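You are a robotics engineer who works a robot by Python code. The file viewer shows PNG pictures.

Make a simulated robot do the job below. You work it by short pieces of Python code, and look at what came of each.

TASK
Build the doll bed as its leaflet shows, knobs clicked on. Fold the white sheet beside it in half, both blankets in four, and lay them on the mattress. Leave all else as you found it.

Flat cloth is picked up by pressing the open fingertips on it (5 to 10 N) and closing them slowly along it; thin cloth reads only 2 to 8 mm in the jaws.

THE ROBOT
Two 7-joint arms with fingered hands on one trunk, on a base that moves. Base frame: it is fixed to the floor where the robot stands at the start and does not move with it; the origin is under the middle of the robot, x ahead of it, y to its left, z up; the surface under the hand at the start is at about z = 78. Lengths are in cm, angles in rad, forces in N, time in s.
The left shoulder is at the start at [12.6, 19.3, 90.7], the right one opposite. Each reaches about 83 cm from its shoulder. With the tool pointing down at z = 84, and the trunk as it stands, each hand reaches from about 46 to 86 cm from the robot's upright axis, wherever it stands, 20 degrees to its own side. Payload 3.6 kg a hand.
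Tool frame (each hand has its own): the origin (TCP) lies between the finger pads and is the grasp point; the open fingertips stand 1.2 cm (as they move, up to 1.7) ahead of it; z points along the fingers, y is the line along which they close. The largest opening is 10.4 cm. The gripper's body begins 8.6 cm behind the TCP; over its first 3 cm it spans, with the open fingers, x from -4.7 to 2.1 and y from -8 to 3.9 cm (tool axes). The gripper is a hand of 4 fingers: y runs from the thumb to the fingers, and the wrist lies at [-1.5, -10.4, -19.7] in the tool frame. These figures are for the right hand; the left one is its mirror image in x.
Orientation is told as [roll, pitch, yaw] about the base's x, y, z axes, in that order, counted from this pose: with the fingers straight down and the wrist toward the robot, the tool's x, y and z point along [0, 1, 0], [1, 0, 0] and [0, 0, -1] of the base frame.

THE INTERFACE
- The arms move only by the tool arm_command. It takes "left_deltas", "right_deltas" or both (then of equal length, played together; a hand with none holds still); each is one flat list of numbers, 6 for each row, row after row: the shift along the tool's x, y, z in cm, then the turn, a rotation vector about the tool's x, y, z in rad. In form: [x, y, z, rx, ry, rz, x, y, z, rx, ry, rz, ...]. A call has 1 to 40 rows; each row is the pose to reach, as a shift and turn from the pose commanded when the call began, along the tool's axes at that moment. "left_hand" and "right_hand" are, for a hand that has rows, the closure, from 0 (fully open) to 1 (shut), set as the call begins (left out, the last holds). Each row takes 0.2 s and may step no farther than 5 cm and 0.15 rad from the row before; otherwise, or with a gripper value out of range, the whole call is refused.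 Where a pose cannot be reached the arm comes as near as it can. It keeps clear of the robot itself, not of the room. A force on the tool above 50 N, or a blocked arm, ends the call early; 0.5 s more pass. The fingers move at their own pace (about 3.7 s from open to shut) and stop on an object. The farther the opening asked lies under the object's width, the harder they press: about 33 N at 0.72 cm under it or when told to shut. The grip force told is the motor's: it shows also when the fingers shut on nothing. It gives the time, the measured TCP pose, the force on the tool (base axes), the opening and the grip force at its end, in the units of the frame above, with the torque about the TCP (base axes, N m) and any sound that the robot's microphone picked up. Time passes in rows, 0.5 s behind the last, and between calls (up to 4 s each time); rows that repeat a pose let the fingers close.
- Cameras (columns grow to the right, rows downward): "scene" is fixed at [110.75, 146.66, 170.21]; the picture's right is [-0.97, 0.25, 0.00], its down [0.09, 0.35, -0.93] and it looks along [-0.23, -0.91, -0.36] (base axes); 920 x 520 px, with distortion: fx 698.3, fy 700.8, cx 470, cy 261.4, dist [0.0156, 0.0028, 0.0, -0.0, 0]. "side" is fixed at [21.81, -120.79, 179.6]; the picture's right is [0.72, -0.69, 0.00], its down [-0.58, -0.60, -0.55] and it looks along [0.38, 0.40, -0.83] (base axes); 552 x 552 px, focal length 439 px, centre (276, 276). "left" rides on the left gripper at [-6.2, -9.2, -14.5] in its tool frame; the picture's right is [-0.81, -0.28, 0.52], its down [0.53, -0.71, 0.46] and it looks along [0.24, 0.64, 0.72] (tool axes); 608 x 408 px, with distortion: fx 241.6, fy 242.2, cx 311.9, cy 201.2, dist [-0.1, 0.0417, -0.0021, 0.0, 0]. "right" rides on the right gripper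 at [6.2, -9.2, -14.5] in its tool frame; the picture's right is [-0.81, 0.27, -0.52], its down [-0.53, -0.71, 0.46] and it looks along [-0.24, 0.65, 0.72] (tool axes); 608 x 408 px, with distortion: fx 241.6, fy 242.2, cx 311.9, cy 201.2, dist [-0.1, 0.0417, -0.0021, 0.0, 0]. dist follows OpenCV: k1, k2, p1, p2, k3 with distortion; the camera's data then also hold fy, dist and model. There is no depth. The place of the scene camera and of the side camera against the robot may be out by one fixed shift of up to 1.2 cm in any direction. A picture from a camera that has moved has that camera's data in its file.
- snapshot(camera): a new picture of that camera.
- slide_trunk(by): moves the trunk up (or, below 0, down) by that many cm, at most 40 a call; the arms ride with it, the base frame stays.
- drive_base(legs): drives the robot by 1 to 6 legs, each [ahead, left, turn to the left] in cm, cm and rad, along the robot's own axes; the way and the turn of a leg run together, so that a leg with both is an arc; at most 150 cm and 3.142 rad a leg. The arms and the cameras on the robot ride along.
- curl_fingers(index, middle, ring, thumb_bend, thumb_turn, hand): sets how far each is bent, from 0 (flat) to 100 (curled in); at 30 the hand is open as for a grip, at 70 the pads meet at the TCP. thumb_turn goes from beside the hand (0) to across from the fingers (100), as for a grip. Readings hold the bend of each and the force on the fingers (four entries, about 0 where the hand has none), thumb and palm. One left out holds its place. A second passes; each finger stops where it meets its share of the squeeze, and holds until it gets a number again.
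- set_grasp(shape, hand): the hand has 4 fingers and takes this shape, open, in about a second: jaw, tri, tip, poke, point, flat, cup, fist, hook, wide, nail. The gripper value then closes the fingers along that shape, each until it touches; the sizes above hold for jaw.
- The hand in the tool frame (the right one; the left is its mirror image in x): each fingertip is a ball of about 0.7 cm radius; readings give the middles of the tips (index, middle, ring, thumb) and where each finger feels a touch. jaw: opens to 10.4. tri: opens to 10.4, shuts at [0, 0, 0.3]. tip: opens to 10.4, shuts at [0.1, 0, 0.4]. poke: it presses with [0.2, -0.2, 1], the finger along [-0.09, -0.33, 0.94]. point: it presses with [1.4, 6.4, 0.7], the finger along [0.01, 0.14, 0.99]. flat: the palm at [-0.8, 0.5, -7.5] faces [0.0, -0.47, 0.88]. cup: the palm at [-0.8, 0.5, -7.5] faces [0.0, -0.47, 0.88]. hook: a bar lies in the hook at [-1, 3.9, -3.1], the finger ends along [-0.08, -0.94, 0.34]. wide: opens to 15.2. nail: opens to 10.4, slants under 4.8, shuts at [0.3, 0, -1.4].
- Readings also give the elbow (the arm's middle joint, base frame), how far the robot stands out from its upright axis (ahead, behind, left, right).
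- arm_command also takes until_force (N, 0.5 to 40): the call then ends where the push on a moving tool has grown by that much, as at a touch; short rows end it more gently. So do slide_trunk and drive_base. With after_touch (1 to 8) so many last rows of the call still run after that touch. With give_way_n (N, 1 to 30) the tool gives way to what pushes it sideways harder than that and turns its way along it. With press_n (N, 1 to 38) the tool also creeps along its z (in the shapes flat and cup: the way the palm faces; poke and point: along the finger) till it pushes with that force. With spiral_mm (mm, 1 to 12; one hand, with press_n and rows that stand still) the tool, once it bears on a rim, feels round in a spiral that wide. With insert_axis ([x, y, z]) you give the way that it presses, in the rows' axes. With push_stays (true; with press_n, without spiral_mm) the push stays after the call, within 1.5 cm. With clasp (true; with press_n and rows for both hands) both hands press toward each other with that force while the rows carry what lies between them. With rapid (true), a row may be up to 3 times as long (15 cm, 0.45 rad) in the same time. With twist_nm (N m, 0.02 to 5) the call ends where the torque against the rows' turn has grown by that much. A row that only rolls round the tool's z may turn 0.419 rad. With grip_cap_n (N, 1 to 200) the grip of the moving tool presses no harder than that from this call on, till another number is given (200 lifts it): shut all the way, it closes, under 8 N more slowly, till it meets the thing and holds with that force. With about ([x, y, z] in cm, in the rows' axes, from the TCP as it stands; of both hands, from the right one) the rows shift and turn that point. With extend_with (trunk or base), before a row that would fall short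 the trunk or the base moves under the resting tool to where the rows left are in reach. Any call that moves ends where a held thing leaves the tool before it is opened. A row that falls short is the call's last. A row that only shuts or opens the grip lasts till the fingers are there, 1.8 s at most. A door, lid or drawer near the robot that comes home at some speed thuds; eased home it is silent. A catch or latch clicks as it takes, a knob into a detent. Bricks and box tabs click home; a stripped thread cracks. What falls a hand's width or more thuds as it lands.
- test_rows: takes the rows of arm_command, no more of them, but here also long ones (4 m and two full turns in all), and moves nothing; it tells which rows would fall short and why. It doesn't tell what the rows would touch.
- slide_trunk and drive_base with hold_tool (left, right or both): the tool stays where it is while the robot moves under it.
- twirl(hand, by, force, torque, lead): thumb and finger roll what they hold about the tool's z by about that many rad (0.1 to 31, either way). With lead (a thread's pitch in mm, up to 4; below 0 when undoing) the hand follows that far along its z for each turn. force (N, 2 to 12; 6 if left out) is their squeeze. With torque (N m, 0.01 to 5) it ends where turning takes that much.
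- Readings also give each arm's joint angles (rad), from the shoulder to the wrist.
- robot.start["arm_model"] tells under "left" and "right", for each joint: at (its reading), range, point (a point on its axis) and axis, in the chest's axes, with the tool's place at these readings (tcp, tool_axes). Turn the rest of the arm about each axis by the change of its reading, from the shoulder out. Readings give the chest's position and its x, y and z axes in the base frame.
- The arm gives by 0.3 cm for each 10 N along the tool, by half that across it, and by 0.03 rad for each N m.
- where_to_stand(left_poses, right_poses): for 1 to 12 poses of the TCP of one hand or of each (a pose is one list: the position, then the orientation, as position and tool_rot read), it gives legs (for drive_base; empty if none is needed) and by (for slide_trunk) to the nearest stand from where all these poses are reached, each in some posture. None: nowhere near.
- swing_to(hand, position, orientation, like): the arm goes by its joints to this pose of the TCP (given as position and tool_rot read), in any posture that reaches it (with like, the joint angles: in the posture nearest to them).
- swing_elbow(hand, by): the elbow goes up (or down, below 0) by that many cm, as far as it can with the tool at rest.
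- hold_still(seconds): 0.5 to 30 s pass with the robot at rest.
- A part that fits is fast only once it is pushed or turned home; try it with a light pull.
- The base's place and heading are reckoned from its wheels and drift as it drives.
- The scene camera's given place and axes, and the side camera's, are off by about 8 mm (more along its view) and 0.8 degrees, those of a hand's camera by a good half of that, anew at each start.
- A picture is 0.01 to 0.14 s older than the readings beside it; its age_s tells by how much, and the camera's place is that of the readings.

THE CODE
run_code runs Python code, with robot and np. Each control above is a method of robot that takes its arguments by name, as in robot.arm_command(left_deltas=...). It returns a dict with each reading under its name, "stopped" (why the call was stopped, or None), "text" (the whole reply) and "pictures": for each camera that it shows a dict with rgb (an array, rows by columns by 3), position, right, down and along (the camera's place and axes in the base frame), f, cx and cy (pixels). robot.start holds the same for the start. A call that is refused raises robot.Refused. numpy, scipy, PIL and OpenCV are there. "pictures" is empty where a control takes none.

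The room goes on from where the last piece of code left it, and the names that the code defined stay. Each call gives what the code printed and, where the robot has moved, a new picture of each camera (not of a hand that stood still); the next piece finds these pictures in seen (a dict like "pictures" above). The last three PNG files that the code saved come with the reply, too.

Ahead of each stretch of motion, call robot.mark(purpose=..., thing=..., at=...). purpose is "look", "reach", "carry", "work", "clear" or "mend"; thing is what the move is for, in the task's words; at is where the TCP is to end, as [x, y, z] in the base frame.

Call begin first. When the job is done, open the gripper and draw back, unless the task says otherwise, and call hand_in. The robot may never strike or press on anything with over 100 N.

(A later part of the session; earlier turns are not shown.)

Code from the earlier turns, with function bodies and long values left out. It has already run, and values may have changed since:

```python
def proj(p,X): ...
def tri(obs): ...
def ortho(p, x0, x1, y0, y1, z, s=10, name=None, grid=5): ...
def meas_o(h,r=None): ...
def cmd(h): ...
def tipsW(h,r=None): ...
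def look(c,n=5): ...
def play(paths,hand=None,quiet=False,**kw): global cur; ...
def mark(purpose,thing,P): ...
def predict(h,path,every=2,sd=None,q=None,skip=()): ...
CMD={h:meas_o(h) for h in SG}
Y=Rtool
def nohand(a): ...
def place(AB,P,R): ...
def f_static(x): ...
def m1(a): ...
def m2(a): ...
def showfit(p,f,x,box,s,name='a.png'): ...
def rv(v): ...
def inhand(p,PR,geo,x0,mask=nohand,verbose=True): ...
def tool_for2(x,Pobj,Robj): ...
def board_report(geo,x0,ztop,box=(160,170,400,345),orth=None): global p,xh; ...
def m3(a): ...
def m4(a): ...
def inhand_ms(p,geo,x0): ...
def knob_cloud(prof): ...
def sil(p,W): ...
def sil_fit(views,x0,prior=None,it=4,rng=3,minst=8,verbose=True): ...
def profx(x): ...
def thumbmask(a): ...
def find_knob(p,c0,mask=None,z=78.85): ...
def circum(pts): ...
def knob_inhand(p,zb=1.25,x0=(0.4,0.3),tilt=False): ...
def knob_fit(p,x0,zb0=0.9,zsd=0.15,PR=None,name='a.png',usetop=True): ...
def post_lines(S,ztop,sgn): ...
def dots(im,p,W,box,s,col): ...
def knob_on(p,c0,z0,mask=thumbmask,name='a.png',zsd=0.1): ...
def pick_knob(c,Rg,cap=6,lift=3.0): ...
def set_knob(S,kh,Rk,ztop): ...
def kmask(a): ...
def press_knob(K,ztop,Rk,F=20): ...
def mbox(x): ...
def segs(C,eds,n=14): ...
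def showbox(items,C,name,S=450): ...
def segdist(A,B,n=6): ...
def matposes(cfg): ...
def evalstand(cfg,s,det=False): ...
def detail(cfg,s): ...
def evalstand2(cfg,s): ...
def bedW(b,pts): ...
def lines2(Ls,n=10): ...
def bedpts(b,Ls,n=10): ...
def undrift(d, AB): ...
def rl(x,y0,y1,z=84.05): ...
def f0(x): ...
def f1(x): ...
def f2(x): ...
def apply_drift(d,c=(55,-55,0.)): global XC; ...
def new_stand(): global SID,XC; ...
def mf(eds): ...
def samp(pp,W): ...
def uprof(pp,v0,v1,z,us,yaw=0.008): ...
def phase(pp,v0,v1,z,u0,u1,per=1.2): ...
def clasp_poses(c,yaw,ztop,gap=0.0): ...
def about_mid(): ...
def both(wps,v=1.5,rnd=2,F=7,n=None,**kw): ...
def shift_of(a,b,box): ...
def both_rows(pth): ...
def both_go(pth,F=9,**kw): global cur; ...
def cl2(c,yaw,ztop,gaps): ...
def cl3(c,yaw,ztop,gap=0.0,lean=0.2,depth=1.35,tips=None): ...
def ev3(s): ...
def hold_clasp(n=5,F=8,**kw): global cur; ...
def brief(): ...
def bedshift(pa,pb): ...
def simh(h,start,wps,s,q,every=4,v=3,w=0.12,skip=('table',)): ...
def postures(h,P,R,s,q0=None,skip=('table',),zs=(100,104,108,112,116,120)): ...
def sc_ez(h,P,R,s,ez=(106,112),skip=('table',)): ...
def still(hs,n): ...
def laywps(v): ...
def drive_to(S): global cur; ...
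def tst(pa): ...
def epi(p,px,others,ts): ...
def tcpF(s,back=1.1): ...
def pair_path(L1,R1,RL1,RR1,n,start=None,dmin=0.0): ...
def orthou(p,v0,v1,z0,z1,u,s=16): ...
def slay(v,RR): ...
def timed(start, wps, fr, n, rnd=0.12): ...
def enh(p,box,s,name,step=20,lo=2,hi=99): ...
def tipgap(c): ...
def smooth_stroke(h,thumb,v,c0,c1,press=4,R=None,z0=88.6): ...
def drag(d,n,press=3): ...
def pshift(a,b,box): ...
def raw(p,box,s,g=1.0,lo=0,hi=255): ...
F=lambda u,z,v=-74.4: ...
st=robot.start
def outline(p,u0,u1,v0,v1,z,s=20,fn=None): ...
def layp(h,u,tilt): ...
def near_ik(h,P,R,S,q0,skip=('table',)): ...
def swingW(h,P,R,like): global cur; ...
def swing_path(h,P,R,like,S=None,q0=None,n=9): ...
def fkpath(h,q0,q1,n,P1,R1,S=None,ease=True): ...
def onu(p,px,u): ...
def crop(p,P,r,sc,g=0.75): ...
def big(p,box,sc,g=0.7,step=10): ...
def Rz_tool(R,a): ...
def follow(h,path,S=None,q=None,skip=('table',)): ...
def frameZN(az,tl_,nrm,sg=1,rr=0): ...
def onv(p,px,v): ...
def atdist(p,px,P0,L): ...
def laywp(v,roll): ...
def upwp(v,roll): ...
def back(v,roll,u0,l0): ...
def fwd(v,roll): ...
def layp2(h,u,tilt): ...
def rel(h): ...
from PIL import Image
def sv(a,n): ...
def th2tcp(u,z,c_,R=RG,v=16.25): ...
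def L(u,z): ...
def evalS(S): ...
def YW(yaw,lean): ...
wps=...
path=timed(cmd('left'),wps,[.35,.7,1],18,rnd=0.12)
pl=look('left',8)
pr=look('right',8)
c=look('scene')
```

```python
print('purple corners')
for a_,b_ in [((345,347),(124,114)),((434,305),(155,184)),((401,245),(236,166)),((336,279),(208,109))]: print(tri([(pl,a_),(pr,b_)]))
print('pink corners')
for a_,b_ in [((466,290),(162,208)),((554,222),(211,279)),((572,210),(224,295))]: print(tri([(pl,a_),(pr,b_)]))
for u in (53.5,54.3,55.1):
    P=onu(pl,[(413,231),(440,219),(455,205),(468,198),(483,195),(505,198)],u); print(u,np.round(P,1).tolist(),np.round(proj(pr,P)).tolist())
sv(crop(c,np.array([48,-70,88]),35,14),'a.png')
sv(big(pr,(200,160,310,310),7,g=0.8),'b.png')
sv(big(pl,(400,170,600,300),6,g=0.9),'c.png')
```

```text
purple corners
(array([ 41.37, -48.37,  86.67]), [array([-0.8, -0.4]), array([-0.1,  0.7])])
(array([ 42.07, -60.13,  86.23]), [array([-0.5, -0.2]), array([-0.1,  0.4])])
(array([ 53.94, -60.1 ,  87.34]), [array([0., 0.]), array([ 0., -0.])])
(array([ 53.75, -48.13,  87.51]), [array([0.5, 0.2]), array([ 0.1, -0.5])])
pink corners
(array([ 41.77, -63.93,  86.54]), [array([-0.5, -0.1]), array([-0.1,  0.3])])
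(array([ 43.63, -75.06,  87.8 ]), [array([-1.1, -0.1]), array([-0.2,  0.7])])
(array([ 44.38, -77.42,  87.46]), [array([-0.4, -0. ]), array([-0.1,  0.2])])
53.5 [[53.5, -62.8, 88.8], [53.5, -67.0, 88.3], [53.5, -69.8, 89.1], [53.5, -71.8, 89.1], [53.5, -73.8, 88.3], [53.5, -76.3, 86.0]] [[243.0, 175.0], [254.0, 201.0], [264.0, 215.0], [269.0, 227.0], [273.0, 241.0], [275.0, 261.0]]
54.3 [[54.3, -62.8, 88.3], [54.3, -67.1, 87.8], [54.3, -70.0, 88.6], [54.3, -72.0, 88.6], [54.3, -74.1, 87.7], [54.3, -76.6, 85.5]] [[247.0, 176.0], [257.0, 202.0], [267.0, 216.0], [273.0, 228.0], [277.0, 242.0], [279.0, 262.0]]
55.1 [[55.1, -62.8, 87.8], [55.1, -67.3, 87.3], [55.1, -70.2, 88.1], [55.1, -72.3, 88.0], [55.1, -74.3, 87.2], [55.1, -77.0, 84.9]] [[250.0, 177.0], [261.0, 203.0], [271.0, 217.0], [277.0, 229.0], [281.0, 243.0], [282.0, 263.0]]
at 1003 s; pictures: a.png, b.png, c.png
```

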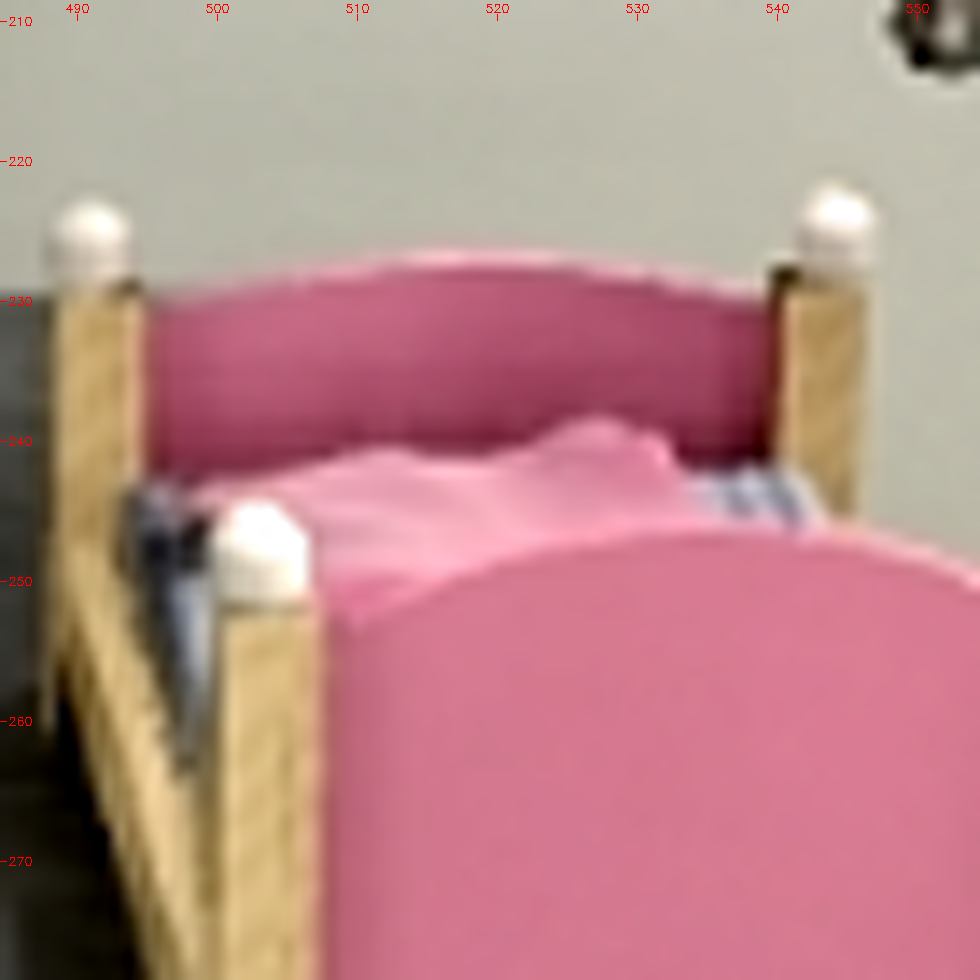

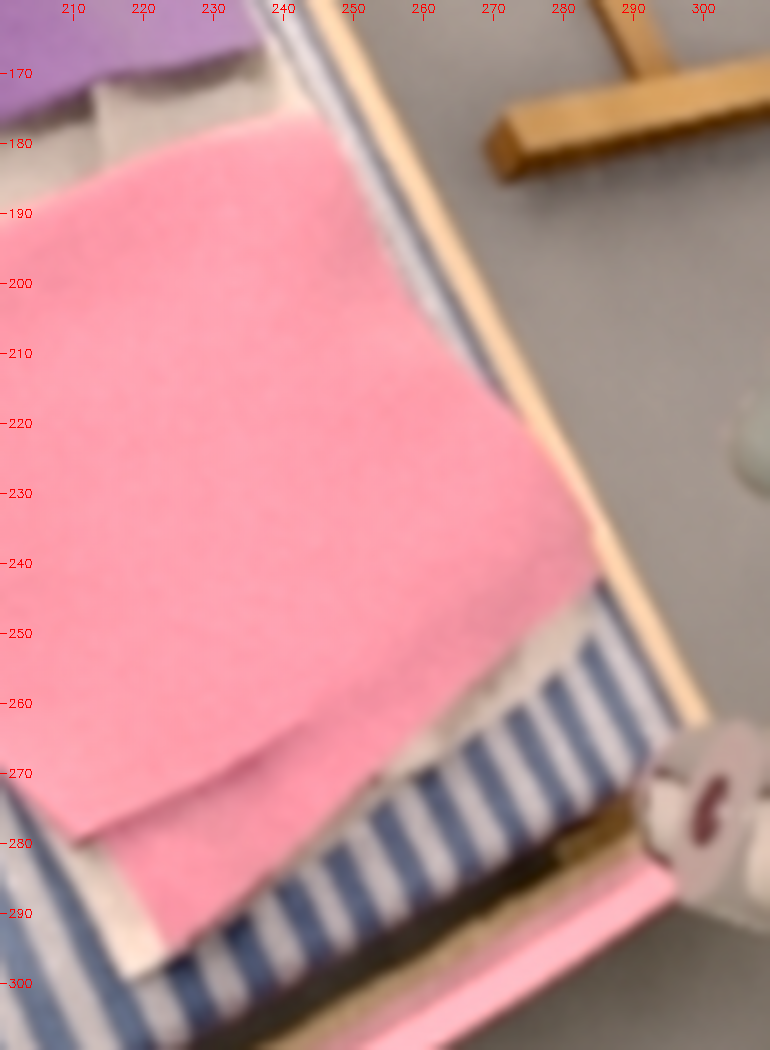

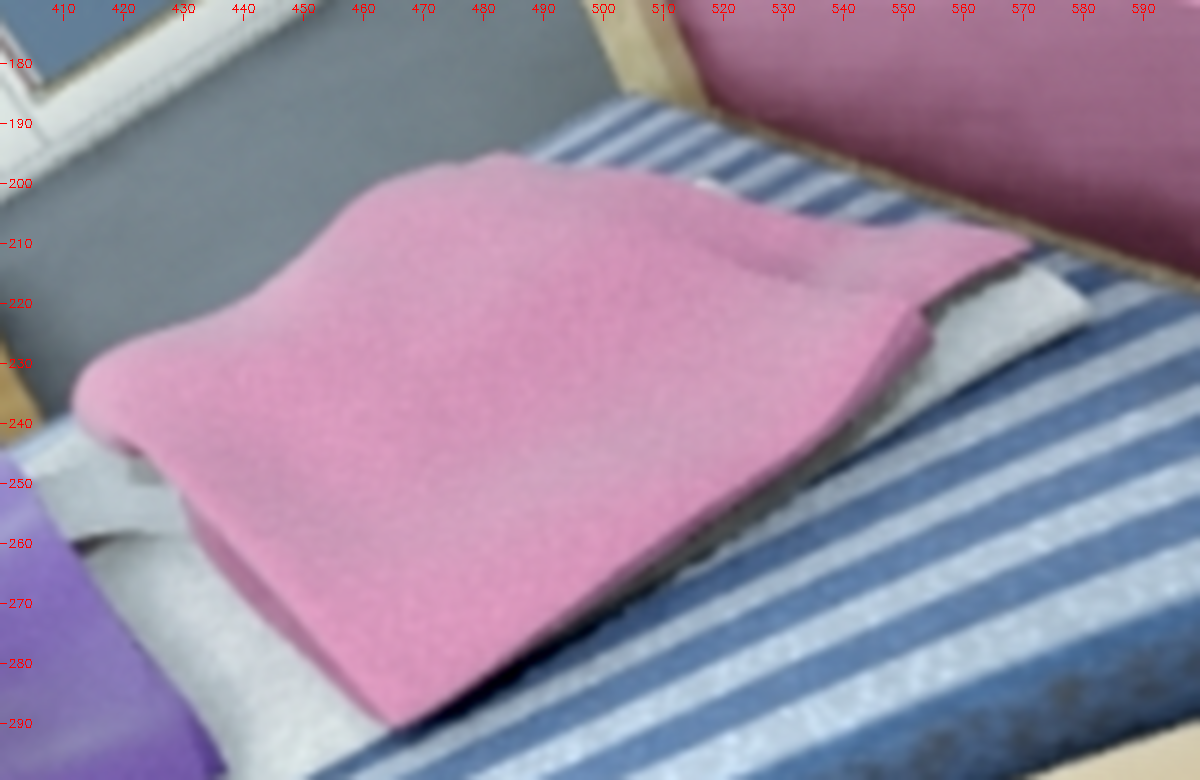

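```python
CMD['left']=meas_o('left'); CMD['right']=meas_o('right')
pL=timed(cmd('left'),[(np.array([29.5,-50,105.5]),Y(0,0.7))],[1],15)
pR=timed(cmd('right'),[(np.array([31,-83,106]),Y(0.4,0.45))],[1],15)
print(tst({'left':pL,'right':pR}))
_=predict('left',pL,every=7,skip=('table',)); _=predict('right',pR,every=7,skip=('table',))
```

```text
left hand would fall short: row 7, 8, 9, 10, 11, 12, 13, 14, 15 (row 7: joint 4 at its end (1 is at the shoulder); short by 0.5 cm and 0.0 rad; the last pose is in reach with the trunk moved by 10.0 cm; with extend_with the robot looks for a place from which the rows are in reach)
left fingertips at the last pose, as now bent (base frame): [[23.4, -56.1, 108.1], [23.8, -54.5, 108.2], [23.8, -52.8, 108.5], [16.4, -54.3, 102.1]]
right fingertips at the last pose, as now bent (base frame): [[17.8, -86.6, 106.5], [18.1, -88.2, 106.7], [18.2, -89.9, 107.4], [13.9, -88.3, 104.9]]
False
0 [ 36.36 -55.04 102.54] [ 1.28  0.39 -0.89  2.35 -0.15 -1.82  0.94] elb [ 15.35 -30.35  95.75] room 15.4 self 8.5 dq 0.03 cam [-3.6  8.8]
7 [ 32.74 -52.38 104.1 ] no ik
8 [ 32.21 -51.99 104.33] no ik
9 [ 31.68 -51.6  104.56] no ik
10 [ 31.14 -51.21 104.79] no ik
11 [ 30.61 -50.82 105.02] no ik
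12 [ 30.08 -50.43 105.25] no ik
13 [ 29.65 -50.11 105.44] no ik
14 [ 29.5 -50.  105.5] no ik
0 [ 46.95 -77.89 104.02] [ 2.05  0.74 -1.29  1.35  1.57 -1.19 -0.09] elb [ 14.2  -97.64 115.97] room 19.7 self 11.6 dq 0.03 cam [0.8 9.4]
7 [ 38.53 -80.59 105.07] [ 1.95  1.14 -1.22  2.    1.3  -1.03  0.31] elb [   4.41 -105.41  114.52] room 19.6 self 16.1 dq 0.08 cam [-2.9  9. ]
14 [ 31. -83. 106.] [ 1.74  1.48 -1.06  2.41  1.   -0.89  0.63] elb [  -5.93 -108.57  114.84] room 17.9 self 13.5 dq 0.05 cam [-5.4  7.8]
at 1003 s; pictures: scene, side
```

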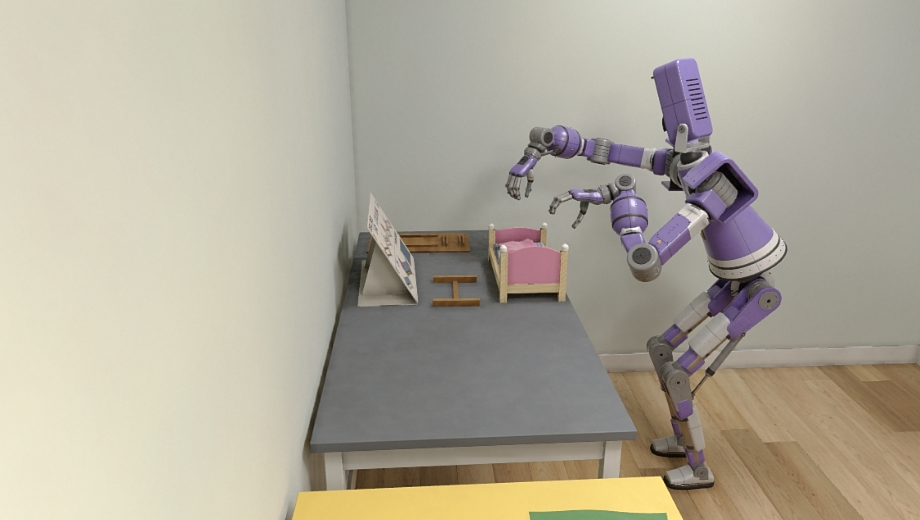

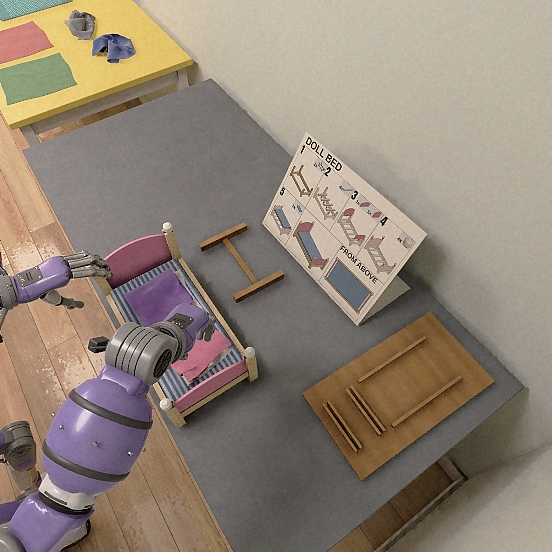

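```python
pL=timed(cmd('left'),[(np.array([36.5,-44,115]),Y(0,0.6))],[1],15)
pR=timed(cmd('right'),[(np.array([34,-86,112]),Y(0.4,0.4))],[1],15)
ok=tst({'left':pL,'right':pR}); print(ok)
if ok:
    mark('clear','doll bed',pL[-1][0])
    r=play({'left':pL,'right':pR},{'left':0.0,'right':0.0})
    _=look('scene',1)
    pl=look('left',8); pr=look('right',8); c=look('scene',8); sd=look('side',8)
    sv(big(sd,(70,200,300,450),4,g=0.8,step=50),'a.png')
    sv(big(pr,(0,0,400,408),3,g=0.8,step=50),'b.png')
    sv(np.hstack([np.array(Image.fromarray(st['pictures']['side']['rgb'])),sd['rgb']]),'c.png')
```

```text
True
t 1006.4 stopped: None | trunk 24.0
 left P [ 36.49 -44.04 114.98] rpy [-0.004 -0.602  0.005] F [-0.31 -0.56 -0.6 ] Tq [ 0.02 -0.08  0.07] w 10.11 g 0.1 ff [0.1, 0.0, 0.1, 0.1, 0.0, 0.0]
   q [ 1.5   0.55 -0.41  2.44  0.35 -1.96  0.72] elb [ 17.75 -25.13 102.2 ] camfore [-1.3  9.4]
 right P [ 33.99 -86.   112.01] rpy [-0.166 -0.365  0.429] F [ 0.21 -0.06  1.  ] Tq [0.   0.11 0.02] w 9.57 g 0.0 ff [0.0, 0.0, 0.0, 0.1, 0.1, 0.0]
   q [ 2.05  1.41 -1.1   2.2   1.32 -1.02  0.38] elb [  -2.97 -108.31  116.1 ] camfore [-3.4  8.8]
  > left joints allow a turn about the tool's z of: [4.363, -0.175]
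  > right joints allow a turn about the tool's z of: [2.443, -3.316]
  > stops so far: 1
at 1022 s; pictures: scene, right, left, side, a.png, b.png, c.png
```

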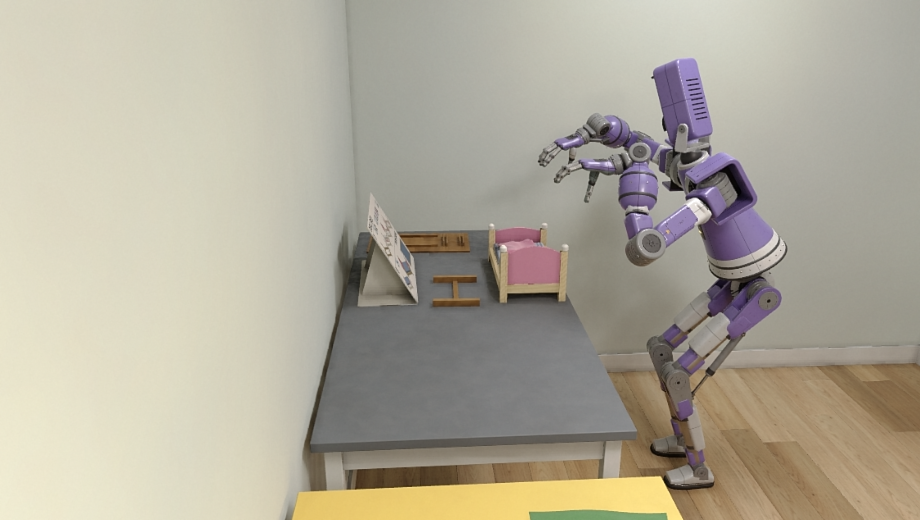

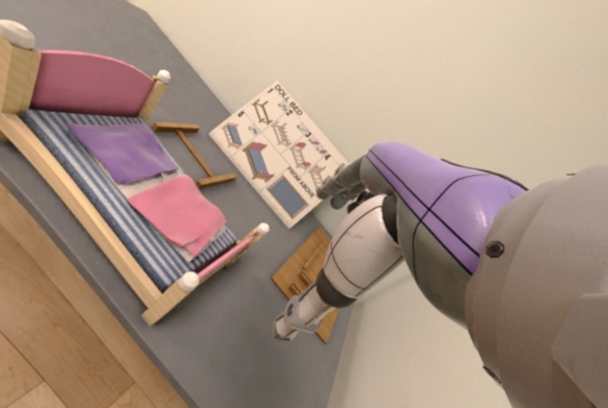

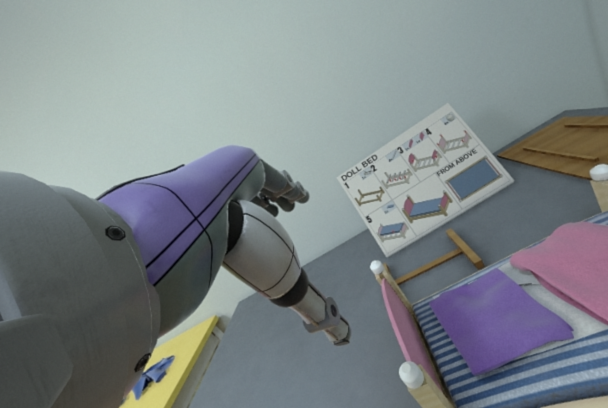

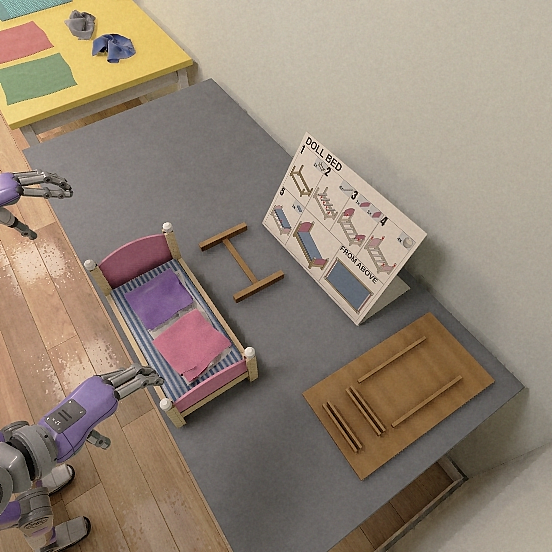

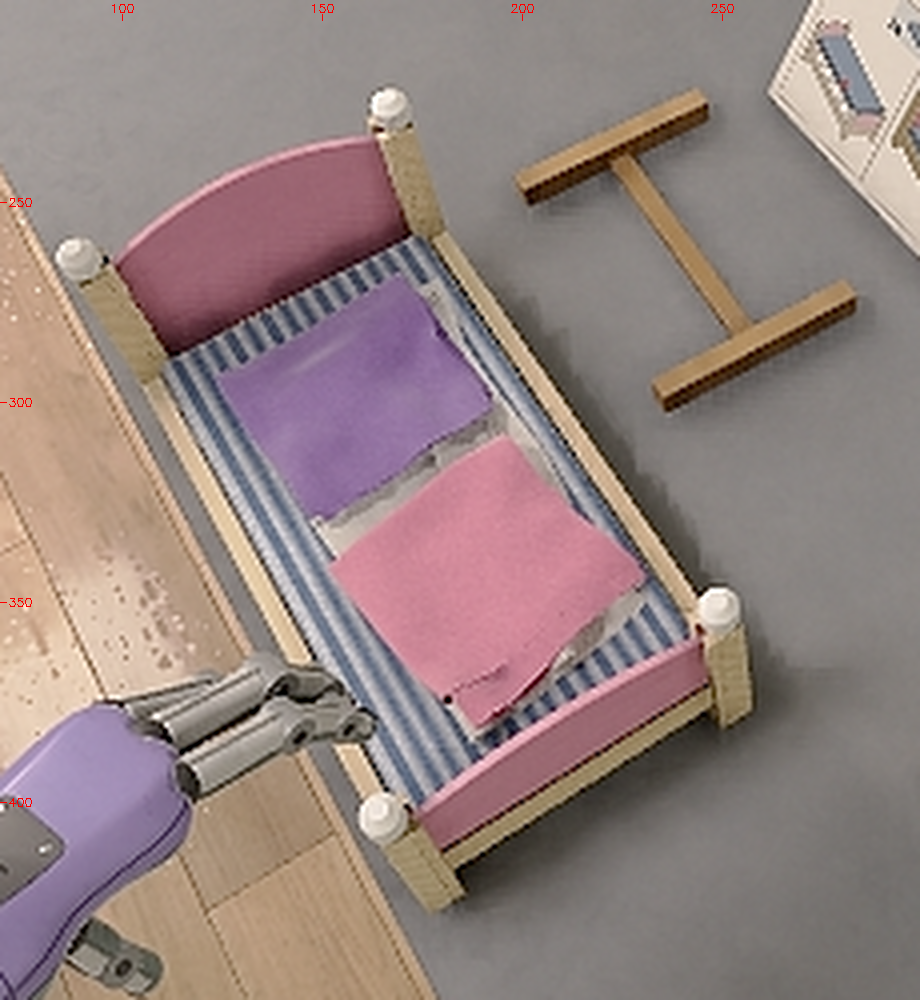

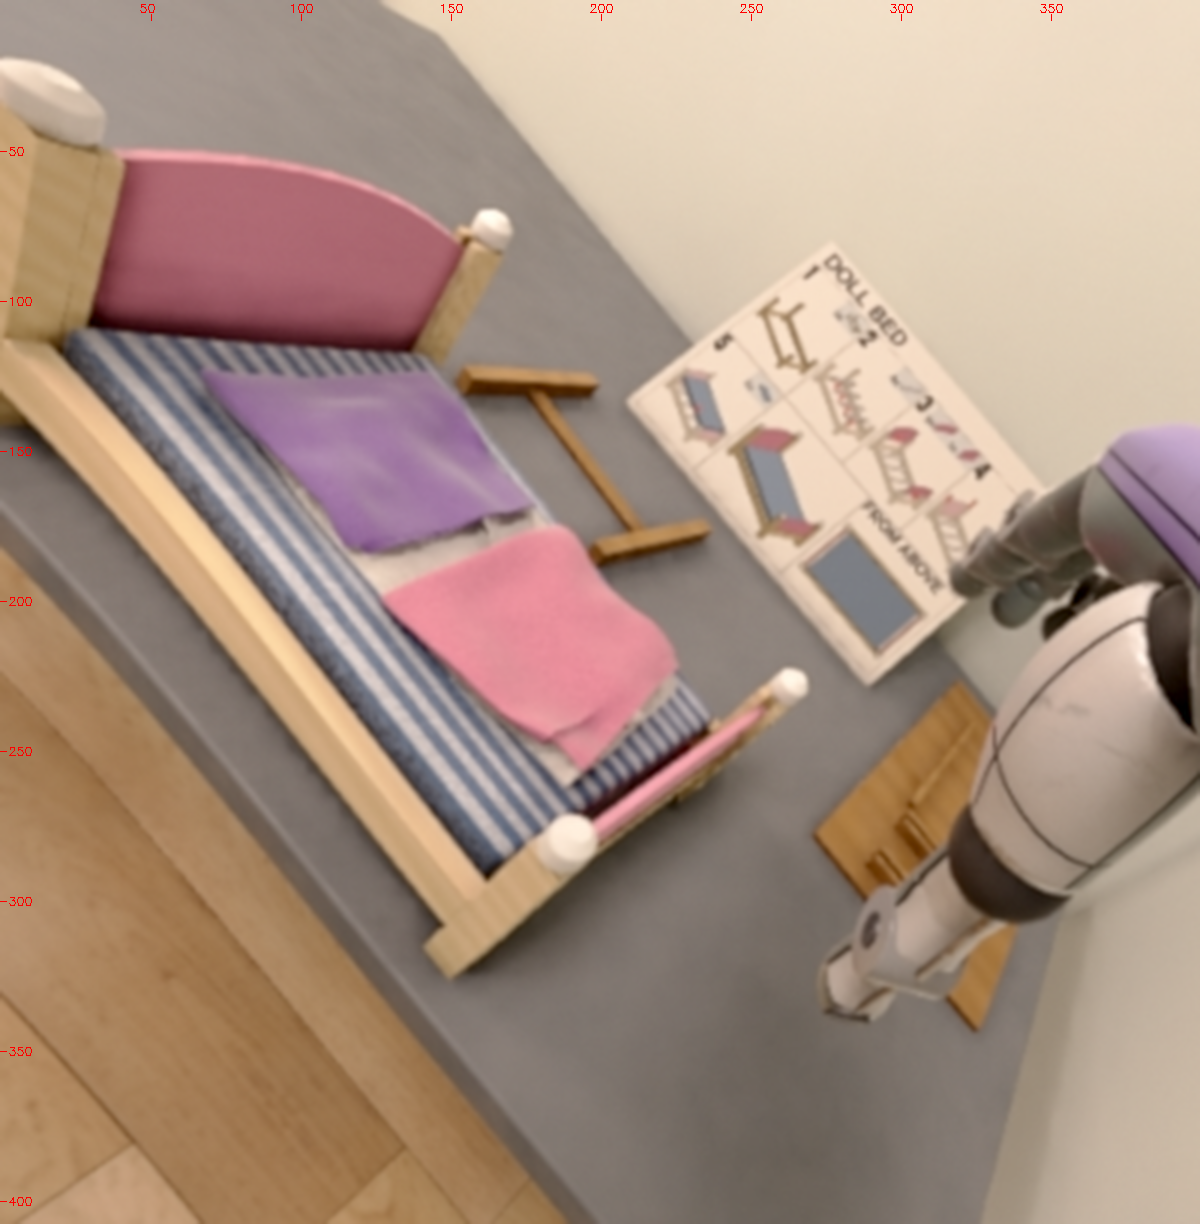

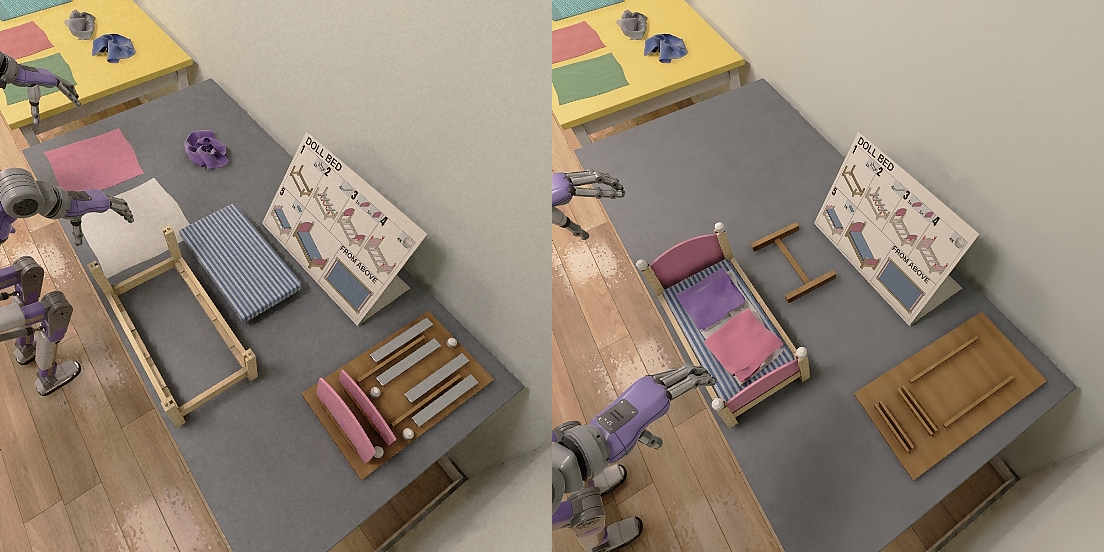

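Request:
hand_in()

```text
Handed in.
```

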